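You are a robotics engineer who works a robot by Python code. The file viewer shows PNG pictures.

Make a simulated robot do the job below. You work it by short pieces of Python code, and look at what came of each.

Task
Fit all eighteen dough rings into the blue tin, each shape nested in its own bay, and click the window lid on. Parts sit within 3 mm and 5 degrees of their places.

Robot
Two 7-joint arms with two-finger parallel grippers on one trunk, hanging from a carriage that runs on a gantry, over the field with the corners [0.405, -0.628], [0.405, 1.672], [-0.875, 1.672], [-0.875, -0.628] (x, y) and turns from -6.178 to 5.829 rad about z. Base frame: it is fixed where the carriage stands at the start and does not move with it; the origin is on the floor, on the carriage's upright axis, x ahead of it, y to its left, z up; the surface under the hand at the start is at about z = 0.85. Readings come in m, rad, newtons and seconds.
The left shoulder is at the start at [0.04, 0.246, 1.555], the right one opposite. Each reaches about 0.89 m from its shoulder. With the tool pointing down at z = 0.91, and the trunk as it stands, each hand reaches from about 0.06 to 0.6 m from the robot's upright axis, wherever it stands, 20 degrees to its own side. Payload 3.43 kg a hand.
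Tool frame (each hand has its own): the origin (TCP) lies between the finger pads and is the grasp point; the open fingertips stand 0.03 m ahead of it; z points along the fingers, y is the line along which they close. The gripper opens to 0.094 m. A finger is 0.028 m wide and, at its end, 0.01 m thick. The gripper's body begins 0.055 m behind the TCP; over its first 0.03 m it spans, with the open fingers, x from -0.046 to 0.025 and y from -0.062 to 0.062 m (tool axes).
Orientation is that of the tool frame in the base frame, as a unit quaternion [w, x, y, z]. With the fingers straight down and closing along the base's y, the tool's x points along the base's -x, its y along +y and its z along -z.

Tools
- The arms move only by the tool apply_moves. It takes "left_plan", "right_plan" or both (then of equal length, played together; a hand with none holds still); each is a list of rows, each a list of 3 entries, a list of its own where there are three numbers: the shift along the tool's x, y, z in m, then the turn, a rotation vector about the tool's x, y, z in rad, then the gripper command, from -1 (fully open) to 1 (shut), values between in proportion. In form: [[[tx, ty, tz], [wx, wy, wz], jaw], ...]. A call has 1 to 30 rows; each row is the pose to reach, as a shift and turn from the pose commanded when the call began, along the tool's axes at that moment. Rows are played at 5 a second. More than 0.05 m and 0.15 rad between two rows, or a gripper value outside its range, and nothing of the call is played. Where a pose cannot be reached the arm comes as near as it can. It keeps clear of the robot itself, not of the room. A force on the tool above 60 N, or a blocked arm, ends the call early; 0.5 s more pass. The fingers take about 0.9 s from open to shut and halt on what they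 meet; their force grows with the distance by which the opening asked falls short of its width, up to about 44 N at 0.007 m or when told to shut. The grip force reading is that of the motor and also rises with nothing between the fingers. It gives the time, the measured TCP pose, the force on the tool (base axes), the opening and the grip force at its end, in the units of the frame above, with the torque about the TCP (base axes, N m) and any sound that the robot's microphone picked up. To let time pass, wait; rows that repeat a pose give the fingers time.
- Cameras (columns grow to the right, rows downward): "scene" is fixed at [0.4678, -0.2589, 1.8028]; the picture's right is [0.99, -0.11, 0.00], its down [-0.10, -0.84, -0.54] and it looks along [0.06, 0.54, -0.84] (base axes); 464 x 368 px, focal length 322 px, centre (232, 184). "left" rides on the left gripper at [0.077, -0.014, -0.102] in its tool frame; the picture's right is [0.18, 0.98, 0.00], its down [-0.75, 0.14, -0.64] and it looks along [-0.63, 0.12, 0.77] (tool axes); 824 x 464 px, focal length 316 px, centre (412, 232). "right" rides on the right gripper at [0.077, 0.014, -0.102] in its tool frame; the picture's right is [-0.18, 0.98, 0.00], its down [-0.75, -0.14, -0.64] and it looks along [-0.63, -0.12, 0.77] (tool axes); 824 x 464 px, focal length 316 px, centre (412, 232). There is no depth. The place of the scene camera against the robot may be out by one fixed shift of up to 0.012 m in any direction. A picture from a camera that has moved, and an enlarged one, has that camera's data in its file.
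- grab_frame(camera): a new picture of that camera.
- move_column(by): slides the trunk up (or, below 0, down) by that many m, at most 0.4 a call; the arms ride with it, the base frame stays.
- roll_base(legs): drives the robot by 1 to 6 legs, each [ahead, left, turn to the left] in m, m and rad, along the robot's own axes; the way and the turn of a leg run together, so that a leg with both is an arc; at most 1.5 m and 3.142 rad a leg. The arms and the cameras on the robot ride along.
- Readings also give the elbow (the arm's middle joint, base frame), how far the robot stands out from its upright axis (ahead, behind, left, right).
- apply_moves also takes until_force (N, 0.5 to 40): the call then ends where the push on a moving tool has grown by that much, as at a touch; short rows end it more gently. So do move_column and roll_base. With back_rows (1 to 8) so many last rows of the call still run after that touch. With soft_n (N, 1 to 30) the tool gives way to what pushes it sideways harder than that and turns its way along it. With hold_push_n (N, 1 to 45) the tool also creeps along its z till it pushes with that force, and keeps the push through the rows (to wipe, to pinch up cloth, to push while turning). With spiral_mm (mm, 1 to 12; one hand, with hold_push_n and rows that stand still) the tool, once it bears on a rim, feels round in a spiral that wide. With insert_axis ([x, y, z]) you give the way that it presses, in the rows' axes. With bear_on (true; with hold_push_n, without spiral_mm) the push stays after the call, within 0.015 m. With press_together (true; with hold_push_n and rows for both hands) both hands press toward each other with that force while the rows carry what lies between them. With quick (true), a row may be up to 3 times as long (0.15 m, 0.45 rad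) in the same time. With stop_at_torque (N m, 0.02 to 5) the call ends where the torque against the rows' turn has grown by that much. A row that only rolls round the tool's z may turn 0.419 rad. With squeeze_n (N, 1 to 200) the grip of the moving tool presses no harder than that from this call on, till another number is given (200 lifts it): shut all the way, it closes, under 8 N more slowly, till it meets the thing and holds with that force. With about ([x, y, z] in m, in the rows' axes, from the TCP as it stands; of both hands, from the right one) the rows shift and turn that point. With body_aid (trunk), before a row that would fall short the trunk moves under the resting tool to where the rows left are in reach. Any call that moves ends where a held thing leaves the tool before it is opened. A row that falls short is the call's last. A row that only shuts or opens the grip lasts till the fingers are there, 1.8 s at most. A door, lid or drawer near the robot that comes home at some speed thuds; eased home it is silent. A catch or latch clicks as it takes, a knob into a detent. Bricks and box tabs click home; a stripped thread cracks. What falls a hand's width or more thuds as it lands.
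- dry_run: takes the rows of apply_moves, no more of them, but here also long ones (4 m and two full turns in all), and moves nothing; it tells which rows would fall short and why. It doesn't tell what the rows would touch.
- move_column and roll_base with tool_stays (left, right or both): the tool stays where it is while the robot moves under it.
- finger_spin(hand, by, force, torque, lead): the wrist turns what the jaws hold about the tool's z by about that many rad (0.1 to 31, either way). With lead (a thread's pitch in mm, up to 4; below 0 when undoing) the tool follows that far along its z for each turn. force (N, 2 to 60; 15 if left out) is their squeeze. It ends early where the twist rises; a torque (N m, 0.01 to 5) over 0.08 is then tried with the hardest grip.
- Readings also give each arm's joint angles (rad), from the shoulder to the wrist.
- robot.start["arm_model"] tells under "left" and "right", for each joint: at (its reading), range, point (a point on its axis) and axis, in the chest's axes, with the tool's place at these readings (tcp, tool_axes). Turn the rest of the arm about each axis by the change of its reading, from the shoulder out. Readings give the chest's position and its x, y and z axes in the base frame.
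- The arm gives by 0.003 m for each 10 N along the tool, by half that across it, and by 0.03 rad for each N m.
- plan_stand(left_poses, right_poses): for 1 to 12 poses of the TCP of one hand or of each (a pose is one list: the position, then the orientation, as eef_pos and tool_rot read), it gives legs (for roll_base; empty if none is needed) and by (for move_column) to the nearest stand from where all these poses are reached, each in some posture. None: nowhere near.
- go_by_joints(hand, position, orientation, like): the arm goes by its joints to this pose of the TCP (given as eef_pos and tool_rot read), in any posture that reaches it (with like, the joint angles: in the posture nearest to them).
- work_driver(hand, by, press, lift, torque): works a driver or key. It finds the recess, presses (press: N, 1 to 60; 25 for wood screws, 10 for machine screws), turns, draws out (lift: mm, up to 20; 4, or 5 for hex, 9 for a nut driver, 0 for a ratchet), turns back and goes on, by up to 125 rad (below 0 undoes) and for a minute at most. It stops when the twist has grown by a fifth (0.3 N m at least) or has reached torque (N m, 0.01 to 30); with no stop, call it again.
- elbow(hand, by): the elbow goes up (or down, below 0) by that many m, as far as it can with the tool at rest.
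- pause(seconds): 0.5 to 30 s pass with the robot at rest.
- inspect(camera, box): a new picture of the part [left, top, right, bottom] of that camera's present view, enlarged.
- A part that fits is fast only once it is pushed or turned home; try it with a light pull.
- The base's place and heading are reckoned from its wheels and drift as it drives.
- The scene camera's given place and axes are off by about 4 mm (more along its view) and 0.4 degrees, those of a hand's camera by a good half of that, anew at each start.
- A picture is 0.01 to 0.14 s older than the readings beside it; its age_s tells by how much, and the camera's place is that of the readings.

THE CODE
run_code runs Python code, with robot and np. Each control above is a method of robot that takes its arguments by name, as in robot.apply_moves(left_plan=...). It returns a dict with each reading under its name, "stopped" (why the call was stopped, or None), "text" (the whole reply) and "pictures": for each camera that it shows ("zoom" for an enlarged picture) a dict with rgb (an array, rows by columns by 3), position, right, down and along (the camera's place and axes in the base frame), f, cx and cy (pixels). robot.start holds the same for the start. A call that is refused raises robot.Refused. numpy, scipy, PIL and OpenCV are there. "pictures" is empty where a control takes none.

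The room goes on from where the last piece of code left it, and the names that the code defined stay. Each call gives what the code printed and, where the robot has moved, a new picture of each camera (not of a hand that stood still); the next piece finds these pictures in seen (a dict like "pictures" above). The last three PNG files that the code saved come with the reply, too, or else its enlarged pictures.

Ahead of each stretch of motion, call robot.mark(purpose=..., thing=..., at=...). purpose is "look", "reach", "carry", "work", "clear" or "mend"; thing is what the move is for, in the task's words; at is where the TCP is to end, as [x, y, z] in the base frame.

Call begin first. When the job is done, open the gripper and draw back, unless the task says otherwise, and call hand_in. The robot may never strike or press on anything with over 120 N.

Request:
begin()

```text
The code runs in /workdir/runs/start0.
time: 0.0
left_eef_pos: [0.2729, 0.4208, 1.1041]
left_tool_rot: [0.0, 0.0, 1.0, 0.0]
left_wrist_force: [-0.3, -0.1, 0.3]
left_torque: [-0.02, 0.0, 0.01]
left_finger_gap: 0.0939
left_grip_force: 0.1
left_joint angles: [-0.279, -0.079, 0.513, 2.136, 0.246, -1.862, -0.75]
left_elbow: [-0.0267, 0.2353, 1.2221]
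right_eef_pos: [0.3838, 0.0735, 1.1192]
right_tool_rot: [-0.001, 0.0, 1.0, 0.0]
right_wrist_force: [0.5, -0.5, 0.0]
right_torque: [0.06, 0.05, -0.02]
right_finger_gap: 0.0941
right_grip_force: 0.0
right_joint angles: [0.211, -0.15, -0.789, 1.604, 0.161, -1.862, 0.644]
right_elbow: [0.1306, -0.1727, 1.2357]
trunk travel left (down, up): [-0.708, 0.073]
robot x, y, heading: [0.0017, -0.0018, -0.005]
stands out: [0.439, 0.103, 0.483, 0.311]
chest position: [0.0002, -0.0002, 1.5564]
chest axes: [[1.0, 0.0, 0.0], [0.0, 1.0, 0.0], [0.0, 0.0, 1.0]]
at 0 s; pictures: scene, right, left
```

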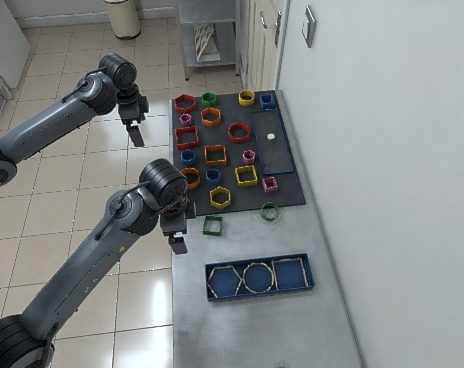

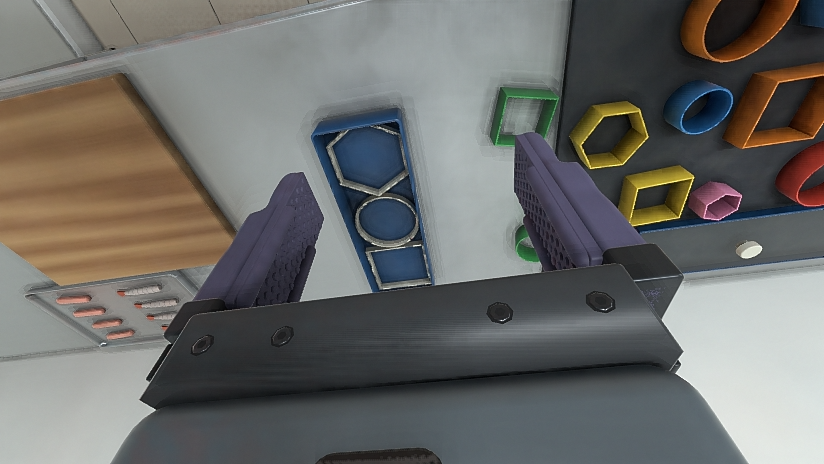

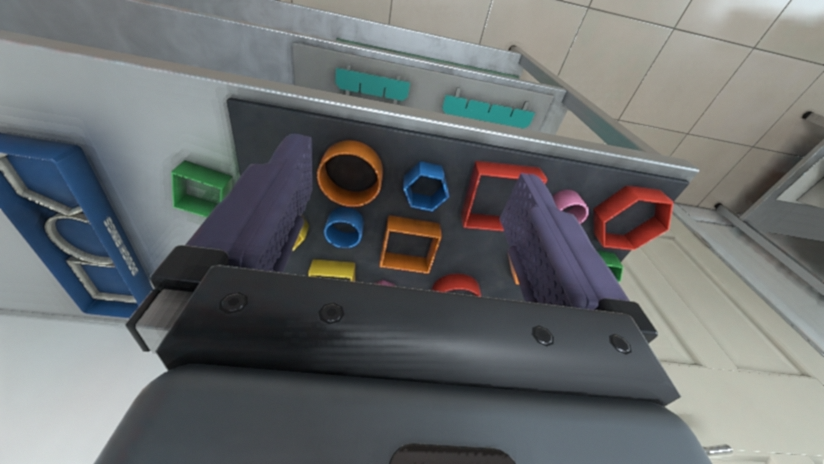

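```python
import json
print(robot.start.keys())
print(robot.start['text'])
print(robot.start['arm_model'])
for k,v in robot.start['pictures'].items():
    print(k,{a:(b if a!='rgb' else b.shape) for a,b in v.items()})
r=robot.inspect(camera='scene',box=[165,80,305,220])
print(r['text'])
print({a:(b if a!='rgb' else b.shape) for a,b in r['pictures']['zoom'].items()})
r=robot.inspect(camera='scene',box=[190,195,330,315])
```

```text
dict_keys(['stopped', 'text', 'time', 'left_eef_pos', 'left_tool_rot', 'left_wrist_force', 'left_torque', 'left_finger_gap', 'left_grip_force', 'left_joint angles', 'left_elbow', 'right_eef_pos', 'right_tool_rot', 'right_wrist_force', 'right_torque', 'right_finger_gap', 'right_grip_force', 'right_joint angles', 'right_elbow', 'trunk travel left (down, up)', 'robot x, y, heading', 'stands out', 'chest position', 'chest axes', 'pictures', 'arm_model'])
time: 0.0
left_eef_pos: [0.2729, 0.4208, 1.1041]
left_tool_rot: [0.0, 0.0, 1.0, 0.0]
left_wrist_force: [-0.3, -0.1, 0.3]
left_torque: [-0.02, 0.0, 0.01]
left_finger_gap: 0.0939
left_grip_force: 0.1
left_joint angles: [-0.279, -0.079, 0.513, 2.136, 0.246, -1.862, -0.75]
left_elbow: [-0.0267, 0.2353, 1.2221]
right_eef_pos: [0.3838, 0.0735, 1.1192]
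right_tool_rot: [-0.001, 0.0, 1.0, 0.0]
right_wrist_force: [0.5, -0.5, 0.0]
right_torque: [0.06, 0.05, -0.02]
right_finger_gap: 0.0941
right_grip_force: 0.0
right_joint angles: [0.211, -0.15, -0.789, 1.604, 0.161, -1.862, 0.644]
right_elbow: [0.1306, -0.1727, 1.2357]
trunk travel left (down, up): [-0.708, 0.073]
robot x, y, heading: [0.0017, -0.0018, -0.005]
stands out: [0.439, 0.103, 0.483, 0.311]
chest position: [0.0002, -0.0002, 1.5564]
chest axes: [[1.0, 0.0, 0.0], [0.0, 1.0, 0.0], [0.0, 0.0, 1.0]]
{'left': {'at': [-0.27995, -0.07854, 0.5133, 2.13663, 0.24557, -1.86279, -0.74997], 'range': [[-1.15192, 2.96706], [-0.40143, 2.56563], [-2.56563, 2.56563], [0.03491, 2.51327], [-1.46608, 1.46608], [-2.00713, 2.00713], [-3.00197, 3.00197]], 'point': [[0.04, 0.1732, 0.0], [0.04, 0.2462, 0.0], [0.012, 0.2382, -0.0974], [-0.0275, 0.2349, -0.3333], [0.2184, 0.3699, -0.2842], [0.2732, 0.4209, -0.2617], [0.2732, 0.4209, -0.3167]], 'axis': [[0.0, -1.0, 0.0], [0.9611, 0.0, -0.2764], [0.2755, 0.0785, 0.9581], [0.4908, -0.8685, -0.07], [-0.2106, -0.1962, 0.9577], [0.6816, -0.7317, 0.0], [0.0, 0.0, 1.0]], 'slides': [False, False, False, False, False, False, False], 'tcp': [0.2732, 0.4209, -0.4517], 'tool_axes': [[-1.0, 0.0, 0.0], [0.0, 1.0, 0.0], [0.0, 0.0, -1.0]]}, 'right': {'at': [0.21188, -0.15045, -0.78854, 1.60413, 0.16057, -1.86279, 0.64472], 'range': [[-1.15192, 2.96706], [-0.40143, 2.56563], [-2.56563, 2.56563], [0.03491, 2.51327], [-1.46608, 1.46608], [-2.00713, 2.00713], [-3.00197, 3.00197]], 'point': [[0.04, -0.1732, 0.0], [0.04, -0.2462, 0.0], [0.0611, -0.231, -0.0982], [0.1313, -0.1735, -0.3196], [0.3251, 0.0289, -0.2691], [0.385, 0.0739, -0.2466], [0.385, 0.0739, -0.3016]], 'axis': [[0.0, -1.0, 0.0], [-0.9776, 0.0, -0.2103], [0.2079, 0.1498, -0.9666], [0.7156, -0.697, 0.0459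], [0.23, 0.1731, -0.9577], [0.6009, -0.7993, -0.0002], [-0.0001, 0.0001, -1.0]], 'slides': [False, False, False, False, False, False, False], 'tcp': [0.385, 0.0739, -0.4366], 'tool_axes': [[-1.0, 0.0, 0.0001], [0.0, 1.0, 0.0001], [-0.0001, 0.0001, -1.0]]}}
scene {'position': array([ 0.4678, -0.2589,  1.8028]), 'right': array([ 0.9935, -0.1135,  0.    ]), 'down': array([-0.0956, -0.837 , -0.5388]), 'along': array([ 0.0611,  0.5353, -0.8424]), 'f': 321.6, 'cx': 232.0, 'cy': 184.0, 'age_s': 0.091, 'rgb': (368, 464, 3)}
right {'position': array([0.3077, 0.0872, 1.2209]), 'right': array([ 0.1847,  0.9828, -0.    ]), 'down': array([ 0.7534, -0.1415,  0.6421]), 'along': array([ 0.6311, -0.1186, -0.7666]), 'f': 316.2, 'cx': 412.0, 'cy': 232.0, 'age_s': 0.016, 'rgb': (464, 824, 3)}
left {'position': array([0.1963, 0.4069, 1.2043]), 'right': array([-1.831e-01,  9.831e-01,  2.000e-04]), 'down': array([0.7536, 0.1403, 0.6422]), 'along': array([ 0.6314,  0.1177, -0.7666]), 'f': 316.2, 'cx': 412.0, 'cy': 232.0, 'age_s': 0.046, 'rgb': (464, 824, 3)}
2.63 times; it has an f, cx and cy of its own
{'position': array([ 0.4678, -0.2589,  1.8028]), 'right': array([ 0.9935, -0.1135,  0.    ]), 'down': array([-0.0956, -0.837 , -0.5388]), 'along': array([ 0.0611,  0.5353, -0.8424]), 'f': 845.4, 'cx': 224.1, 'cy': 273.4, 'age_s': 0.091, 'rgb': (368, 464, 3)}
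at 0 s; pictures: 002_zoom.png, 003_zoom.png
```

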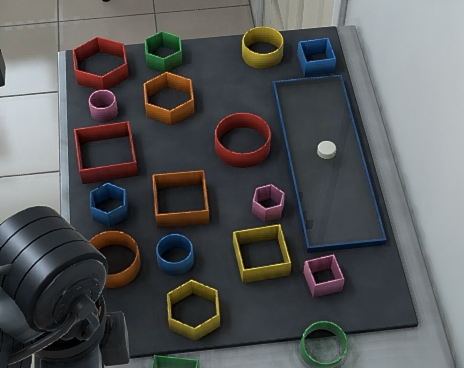

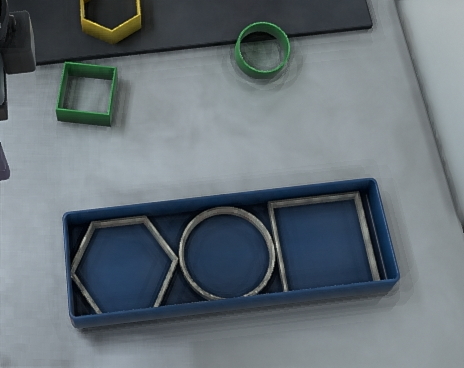

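```python
from PIL import Image
import cv2, os
print(os.getcwd(), os.listdir('.'))
def save(p,name,scale=1):
    im=Image.fromarray(p['rgb'] if isinstance(p,dict) else p)
    if scale!=1: im=im.resize((int(im.width*scale),int(im.height*scale)),Image.BICUBIC)
    im.save(name)
def zoom(cam,box):
    return robot.inspect(camera=cam,box=box)['pictures']['zoom']
Z={}
Z['t1']=zoom('scene',[198,245,274,305]);Z['t2']=zoom('scene',[245,243,321,303])
Z['r1']=zoom('right',[280,90,480,300])
save(Z['t1'],'a.png',2);save(Z['t2'],'b.png',2);save(Z['r1'],'c.png',2)
for k in Z: print({a:(b if a!='rgb' else b.shape) for a,b in Z[k].items()})
```

```text
/workdir/runs/start0 ['now.json', '.link', '.new', '.mark', '.shown', 'printed.txt', 'pics']
{'position': array([ 0.4678, -0.2589,  1.8028]), 'right': array([ 0.9935, -0.1135,  0.    ]), 'down': array([-0.0956, -0.837 , -0.5388]), 'along': array([ 0.0611,  0.5353, -0.8424]), 'f': 1963.5, 'cx': 207.6, 'cy': -371.6, 'age_s': 0.091, 'rgb': (368, 464, 3)}
{'position': array([ 0.4678, -0.2589,  1.8028]), 'right': array([ 0.9935, -0.1135,  0.    ]), 'down': array([-0.0956, -0.837 , -0.5388]), 'along': array([ 0.0611,  0.5353, -0.8424]), 'f': 1963.5, 'cx': -79.4, 'cy': -359.4, 'age_s': 0.091, 'rgb': (368, 464, 3)}
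{'position': array([0.3077, 0.0872, 1.2209]), 'right': array([ 0.1847,  0.9828, -0.    ]), 'down': array([ 0.7534, -0.1415,  0.6421]), 'along': array([ 0.6311, -0.1186, -0.7666]), 'f': 698.6, 'cx': 482.7, 'cy': 313.8, 'age_s': 0.016, 'rgb': (464, 824, 3)}
at 0 s; pictures: a.png, b.png, c.png
```

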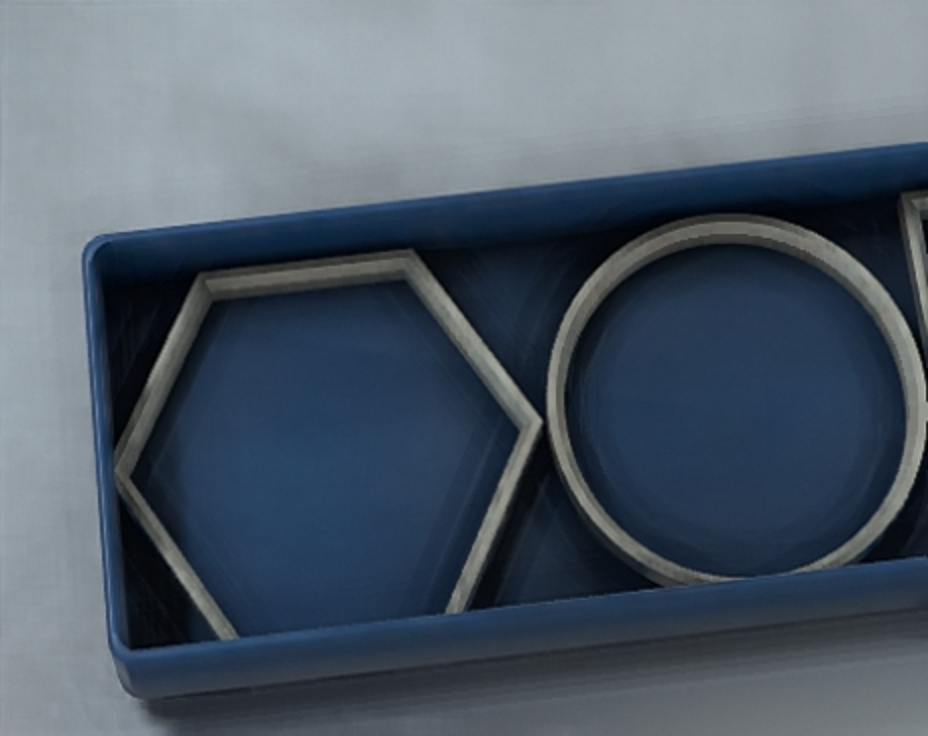

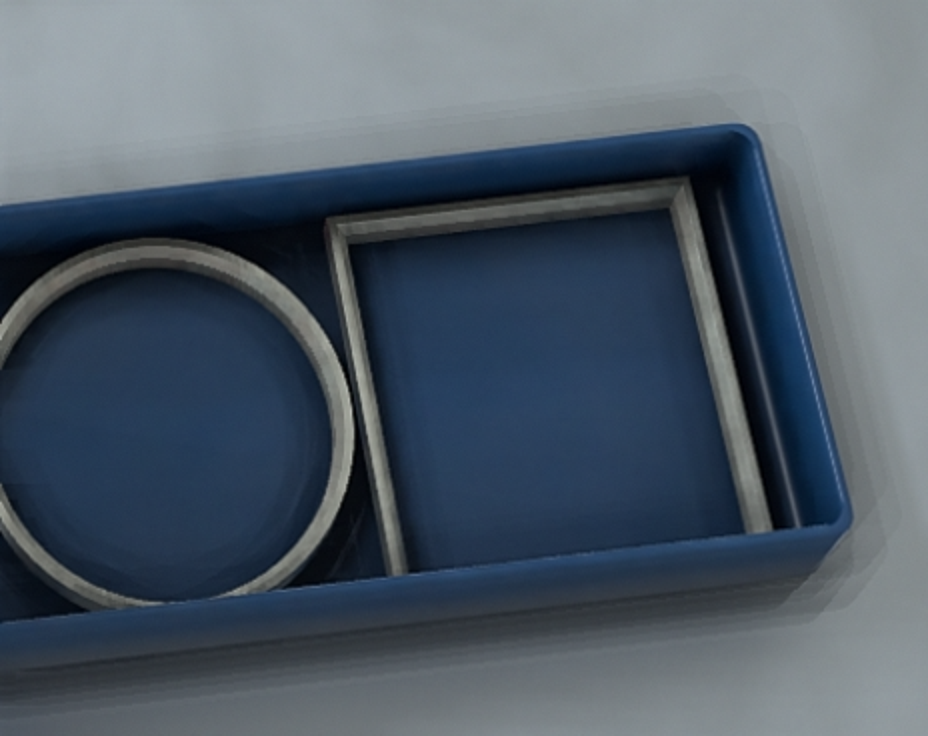

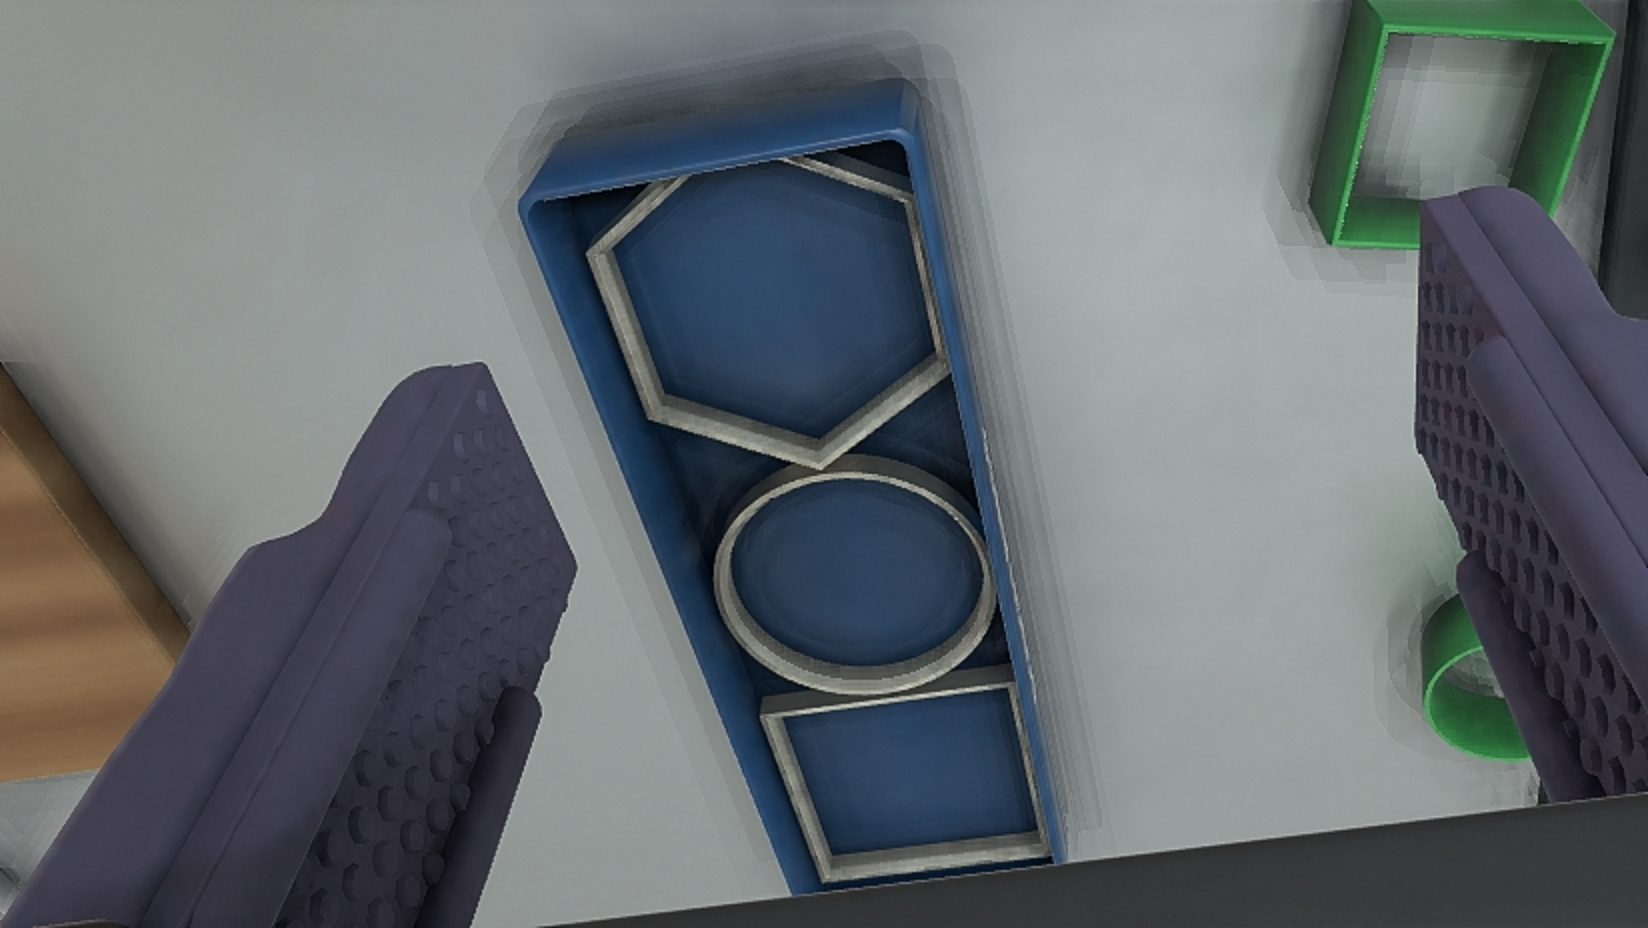

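```python
boxes={'s1':[168,85,244,145],'s2':[222,83,298,143],'s3':[168,135,244,195],'s4':[228,130,304,190],'s5':[175,180,251,240],'s6':[232,170,308,230]}
for k,b in boxes.items(): Z[k]=zoom('scene',b)
def mont(ps,cols,scale=1):
    ims=[cv2.resize(p['rgb'] if isinstance(p,dict) else p,None,fx=scale,fy=scale,interpolation=cv2.INTER_CUBIC) for p in ps]
    rows=[np.hstack(ims[i:i+cols]) for i in range(0,len(ims),cols)]
    return np.vstack(rows)
save(mont([Z['s1'],Z['s2']],2,2),'a.png');save(mont([Z['s3'],Z['s4']],2,2),'b.png');save(mont([Z['s5'],Z['s6']],2,2),'c.png')
```

```text
at 0 s; pictures: a.png, b.png, c.png
```

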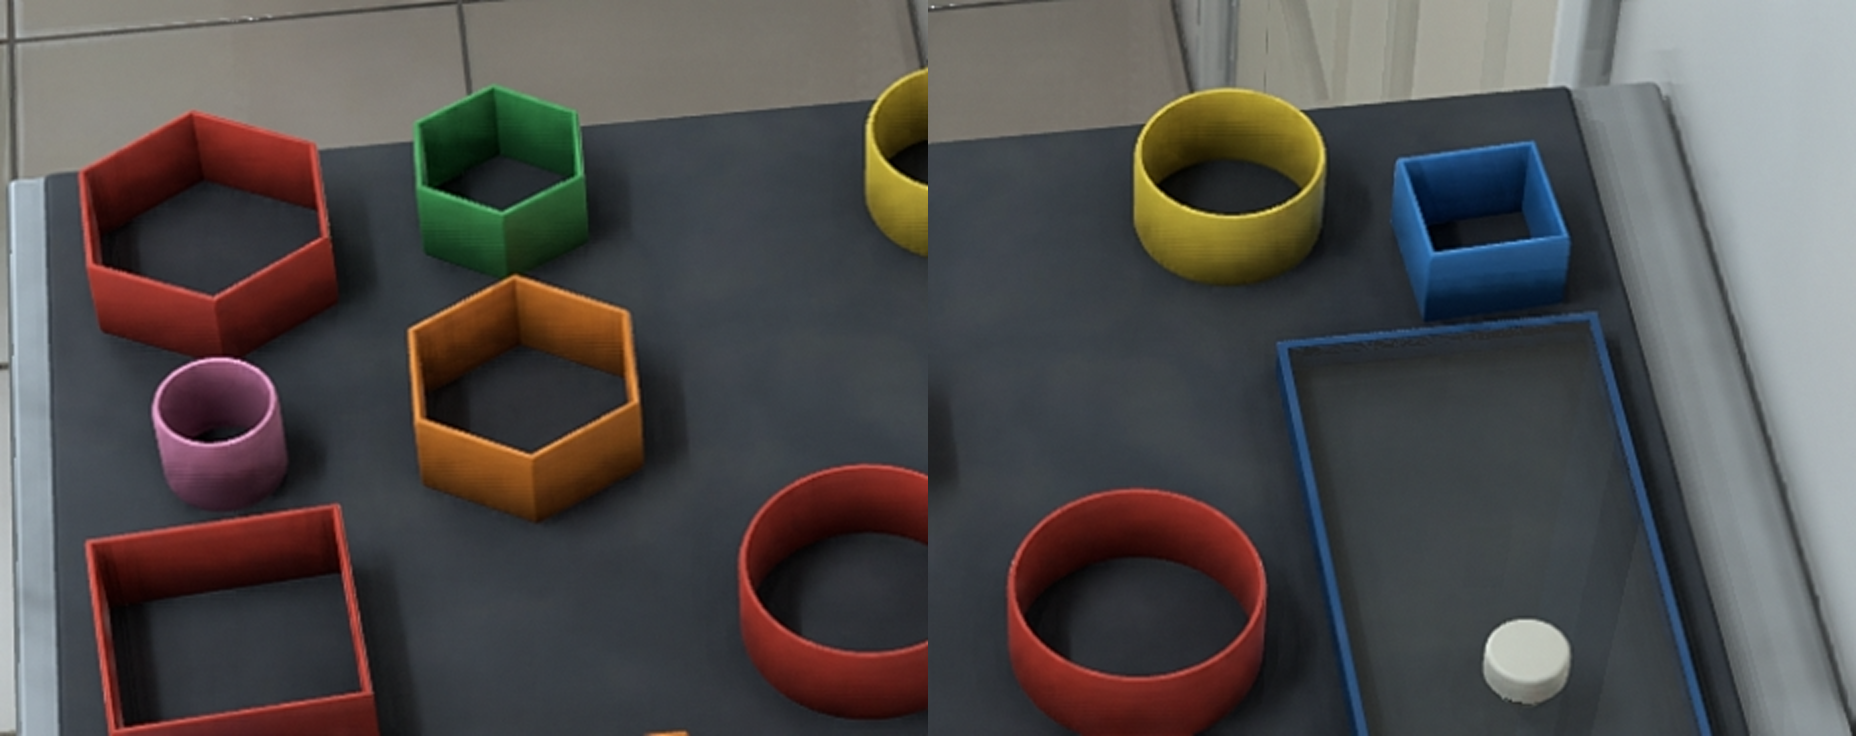

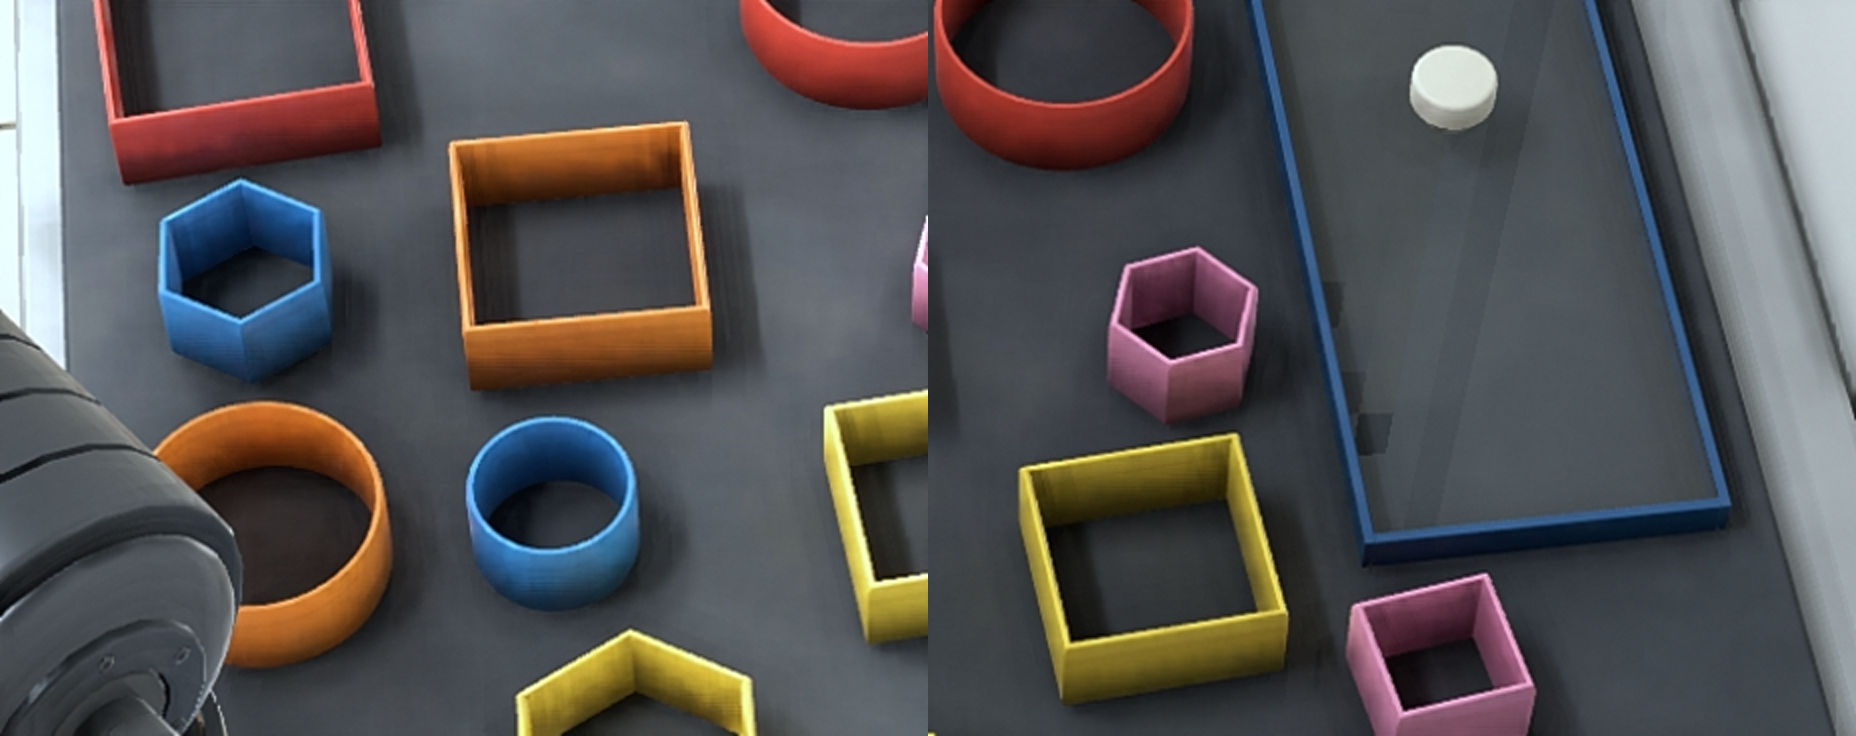

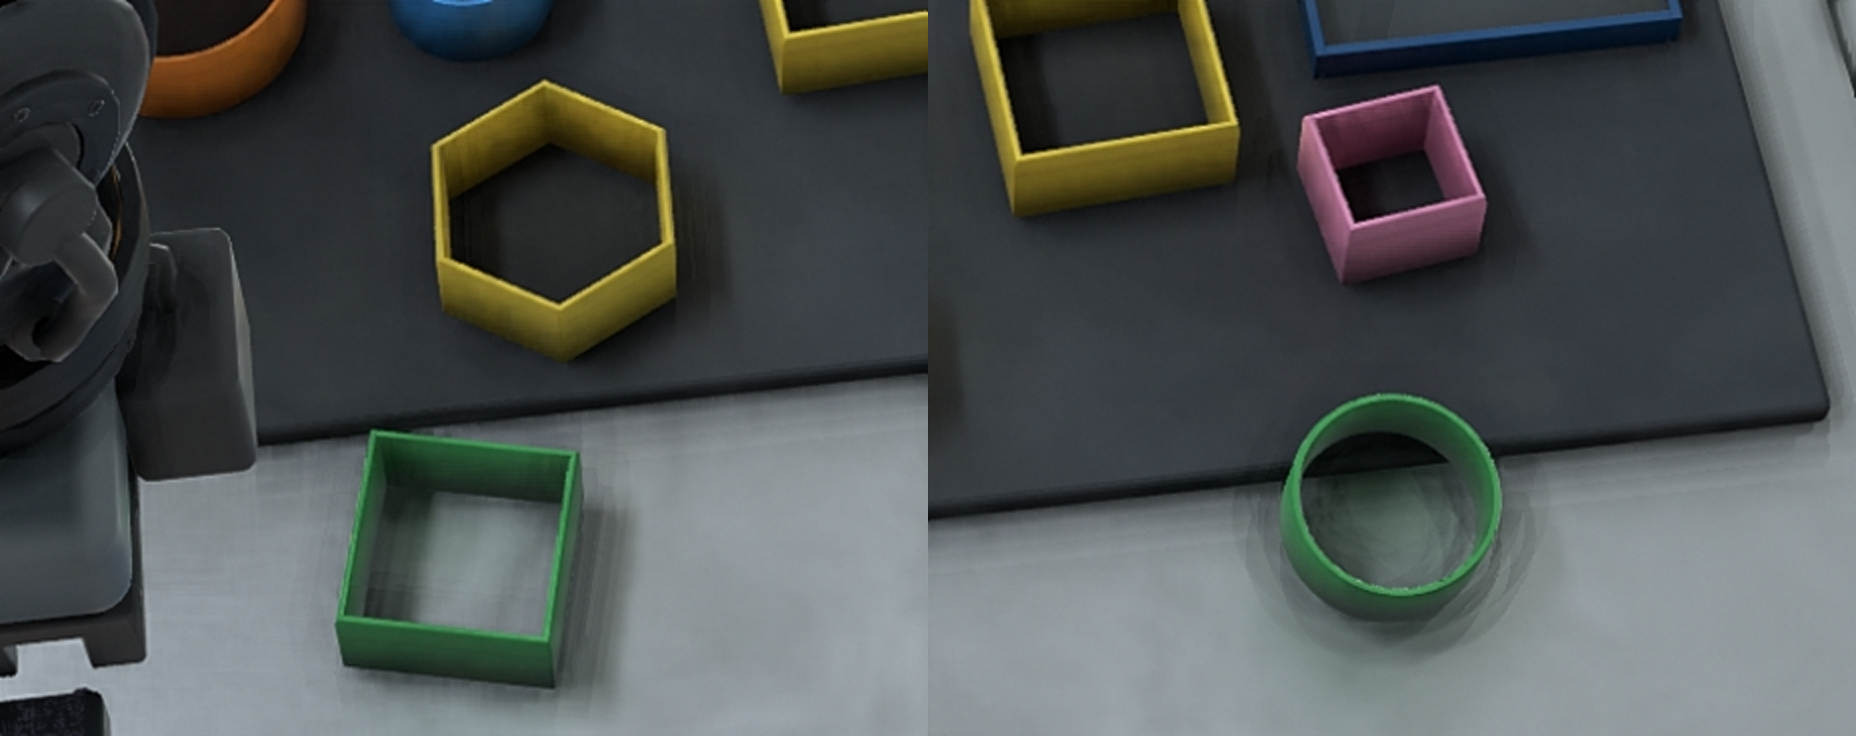

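```python
def proj(p,X):
    X=np.asarray(X,float); d=X-p['position']
    z=d@p['along']
    return np.stack([p['cx']+p['f']*(d@p['right'])/z,p['cy']+p['f']*(d@p['down'])/z],-1)
def ray(p,uv):
    uv=np.asarray(uv,float)
    d=p['along']+((uv[...,0:1]-p['cx'])/p['f'])*p['right']+((uv[...,1:2]-p['cy'])/p['f'])*p['down']
    return d/np.linalg.norm(d,axis=-1,keepdims=True)
def back(p,uv,z):
    d=ray(p,uv); t=(z-p['position'][2])/d[...,2:3]
    return p['position']+t*d
def tri(obs):
    A=np.zeros((3,3));b=np.zeros(3)
    for p,uv in obs:
        d=ray(p,uv);M=np.eye(3)-np.outer(d,d);A+=M;b+=M@p['position']
    X=np.linalg.solve(A,b)
    res=[np.linalg.norm(np.cross(X-p['position'],ray(p,uv))) for p,uv in obs]
    return X,np.round(res,4)
Z['r2']=zoom('right',[560,0,824,150]);Z['r3']=zoom('right',[560,120,824,270])
Z['l1']=zoom('left',[300,130,564,300])
save(Z['r2'],'a.png',2);save(Z['r3'],'b.png',2);save(Z['l1'],'c.png',2)
```

```text
at 0 s; pictures: a.png, b.png, c.png
```

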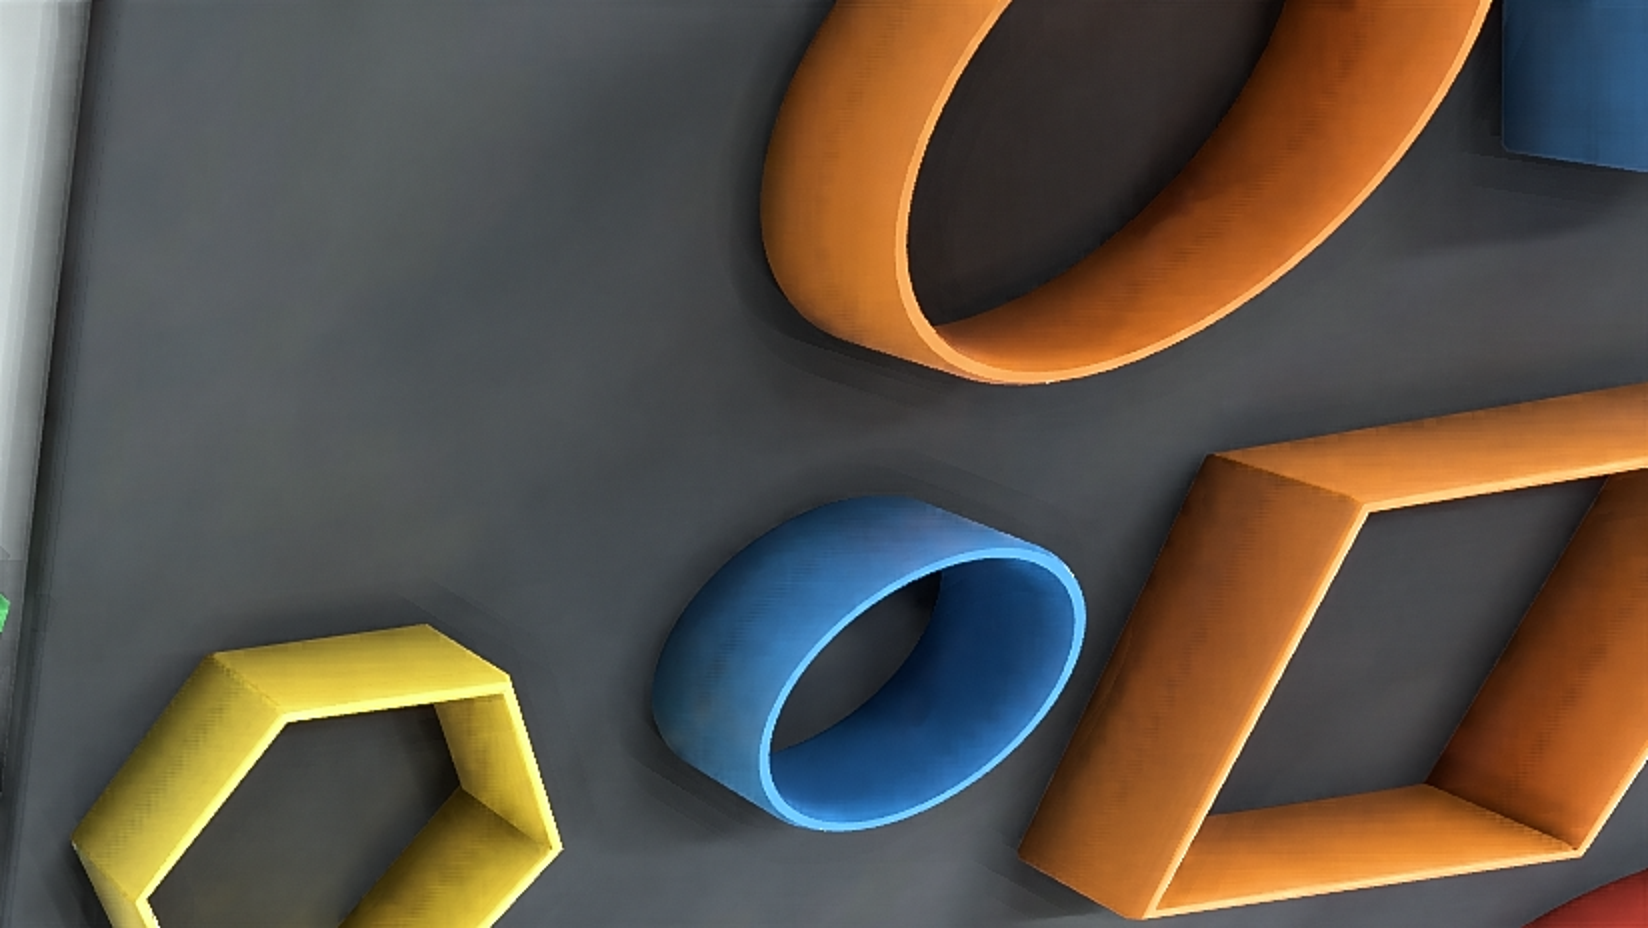

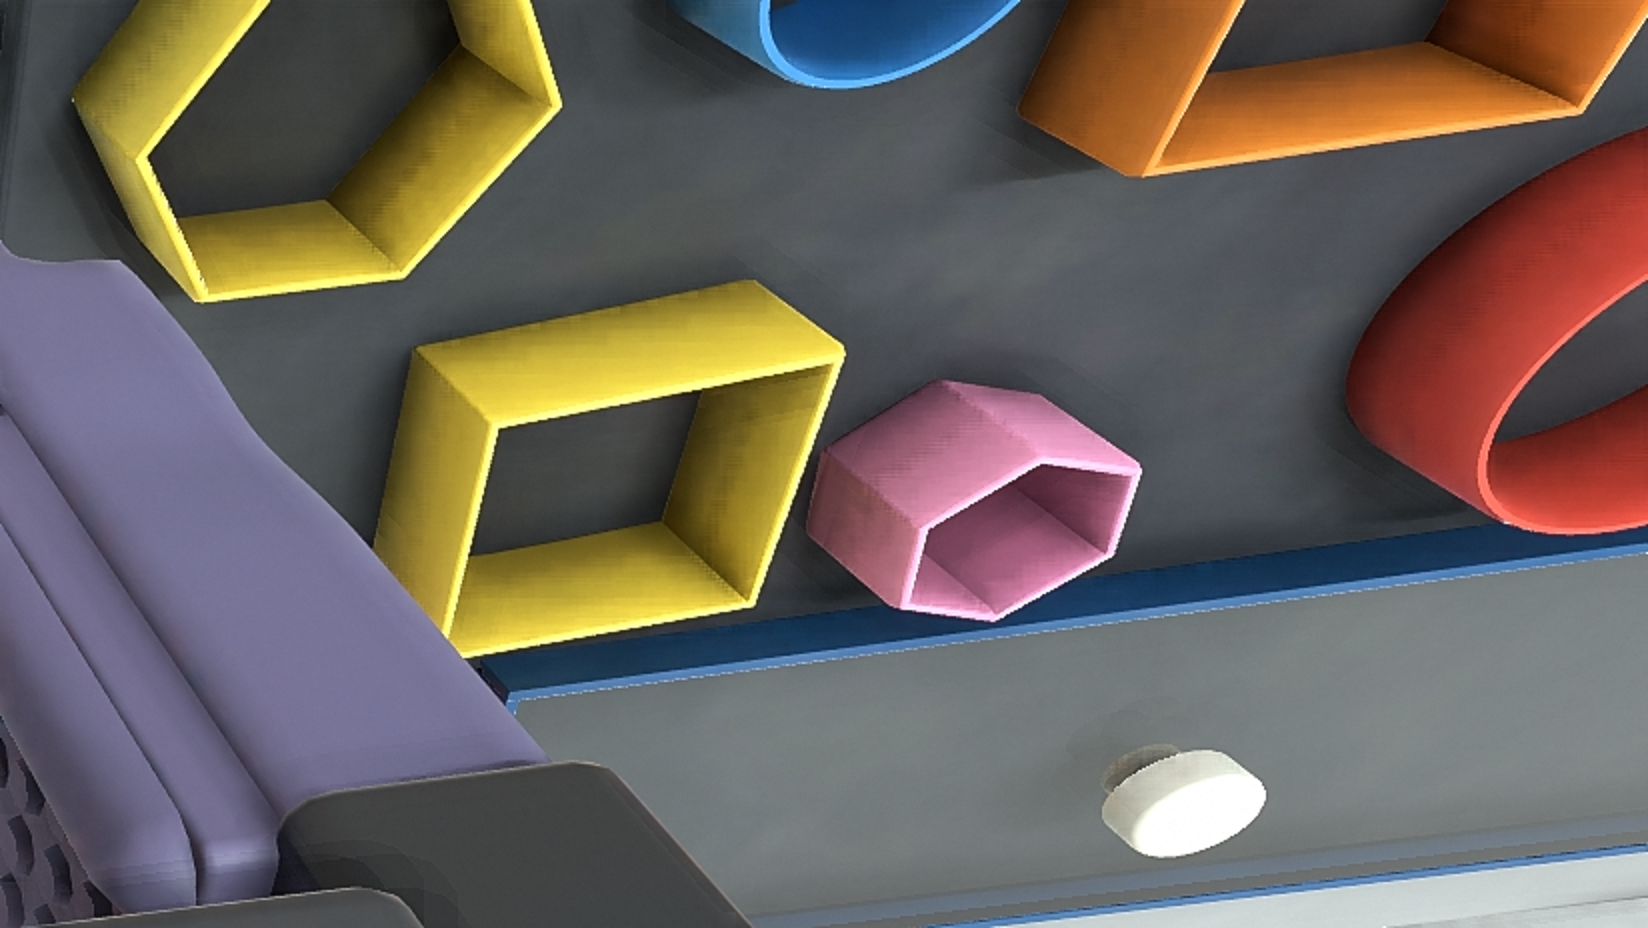

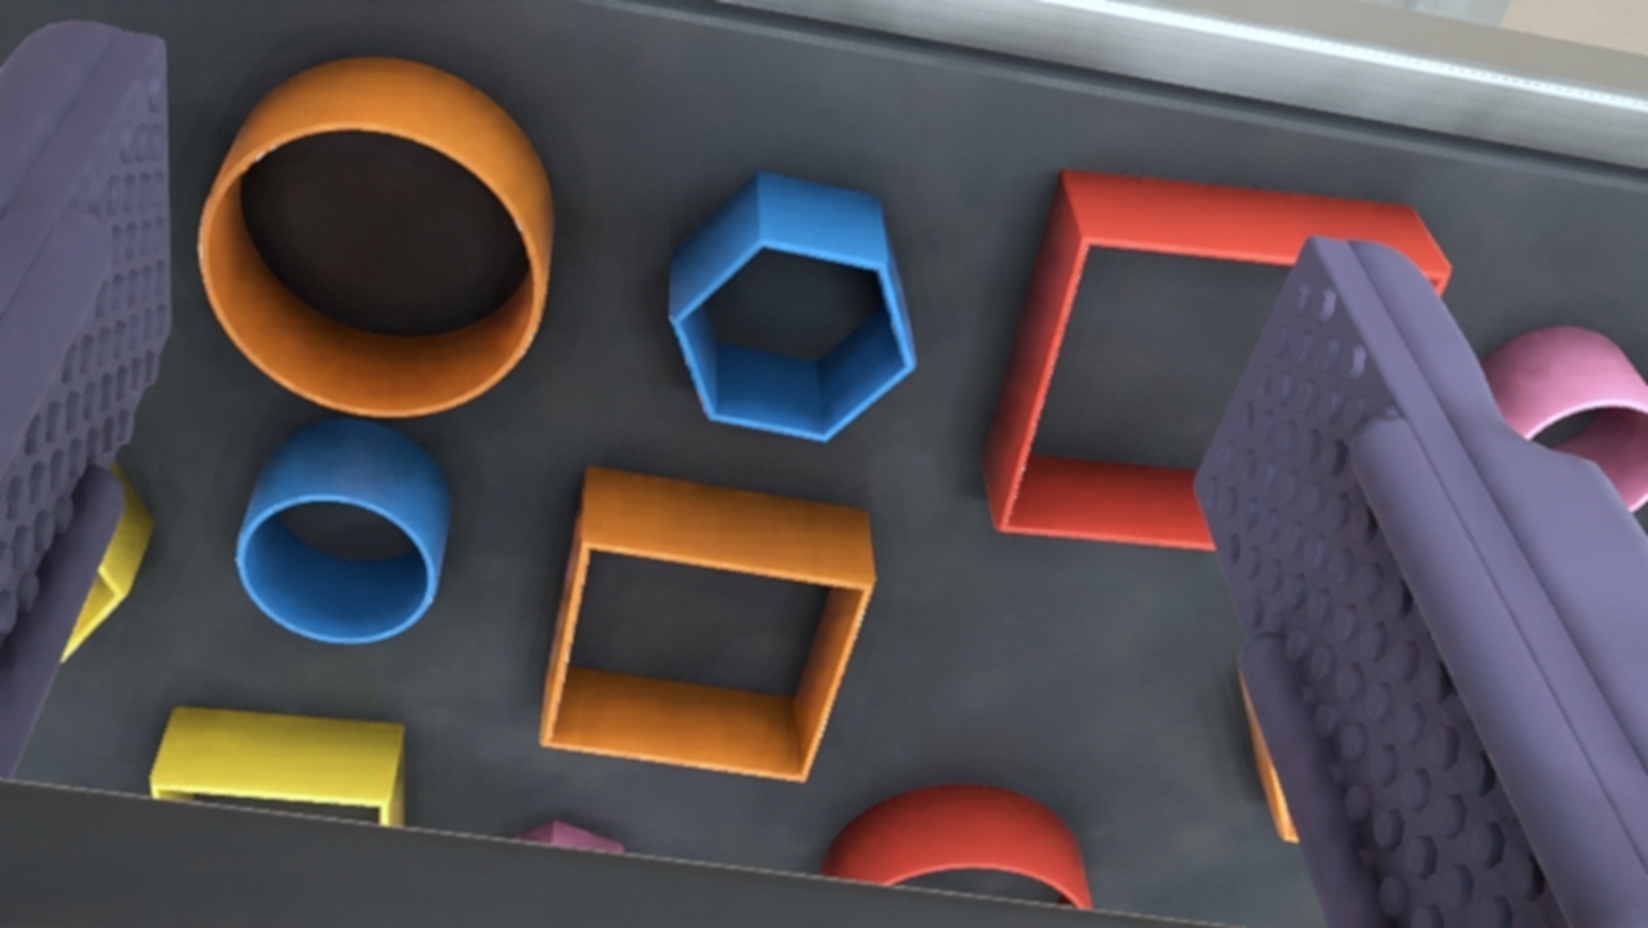

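```python
np.set_printoptions(precision=4,suppress=True,linewidth=160)
h=lambda u,v:(np.array([u,v])/2)
C={'t00':{'l1':h(583,540),'r2':h(1362,503),'s3':h(465,330)},
't10':{'l1':h(541,744),'r2':h(1143,919),'s3':h(712,309)},
't11':{'l1':h(806,781),'r2':h(1583,855),'s3':h(688,122)},
't01':{'l1':h(876,581),'s3':h(449,143)},
'b00':{'l1':h(588,466),'r2':h(1211,454),'s3':h(471,390)}}
for n,o in C.items():
    print(n,tri([(Z[k],v) for k,v in o.items()]))
    if len(o)==3: print('   hands',tri([(Z[k],v) for k,v in o.items() if k!='s3']))
```

```text
t00 (array([0.4556, 0.4229, 0.8904]), array([0.0008, 0.0021, 0.0018]))
   hands (array([0.458 , 0.4239, 0.8879]), array([0.0004, 0.0004]))
t10 (array([0.5266, 0.4217, 0.8905]), array([0.0008, 0.0019, 0.0013]))
   hands (array([0.529 , 0.4225, 0.8883]), array([0.0007, 0.0007]))
t11 (array([0.5271, 0.4923, 0.8907]), array([0.001 , 0.0023, 0.0017]))
   hands (array([0.5305, 0.4942, 0.8878]), array([0.0006, 0.0006]))
t01 (array([0.4543, 0.4937, 0.8905]), array([0.0009, 0.0009]))
b00 (array([0.4553, 0.4224, 0.8618]), array([0.0008, 0.0019, 0.0017]))
   hands (array([0.4576, 0.4234, 0.8594]), array([0.0004, 0.0004]))
at 0 s; pictures: none, as the robot has not moved
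```

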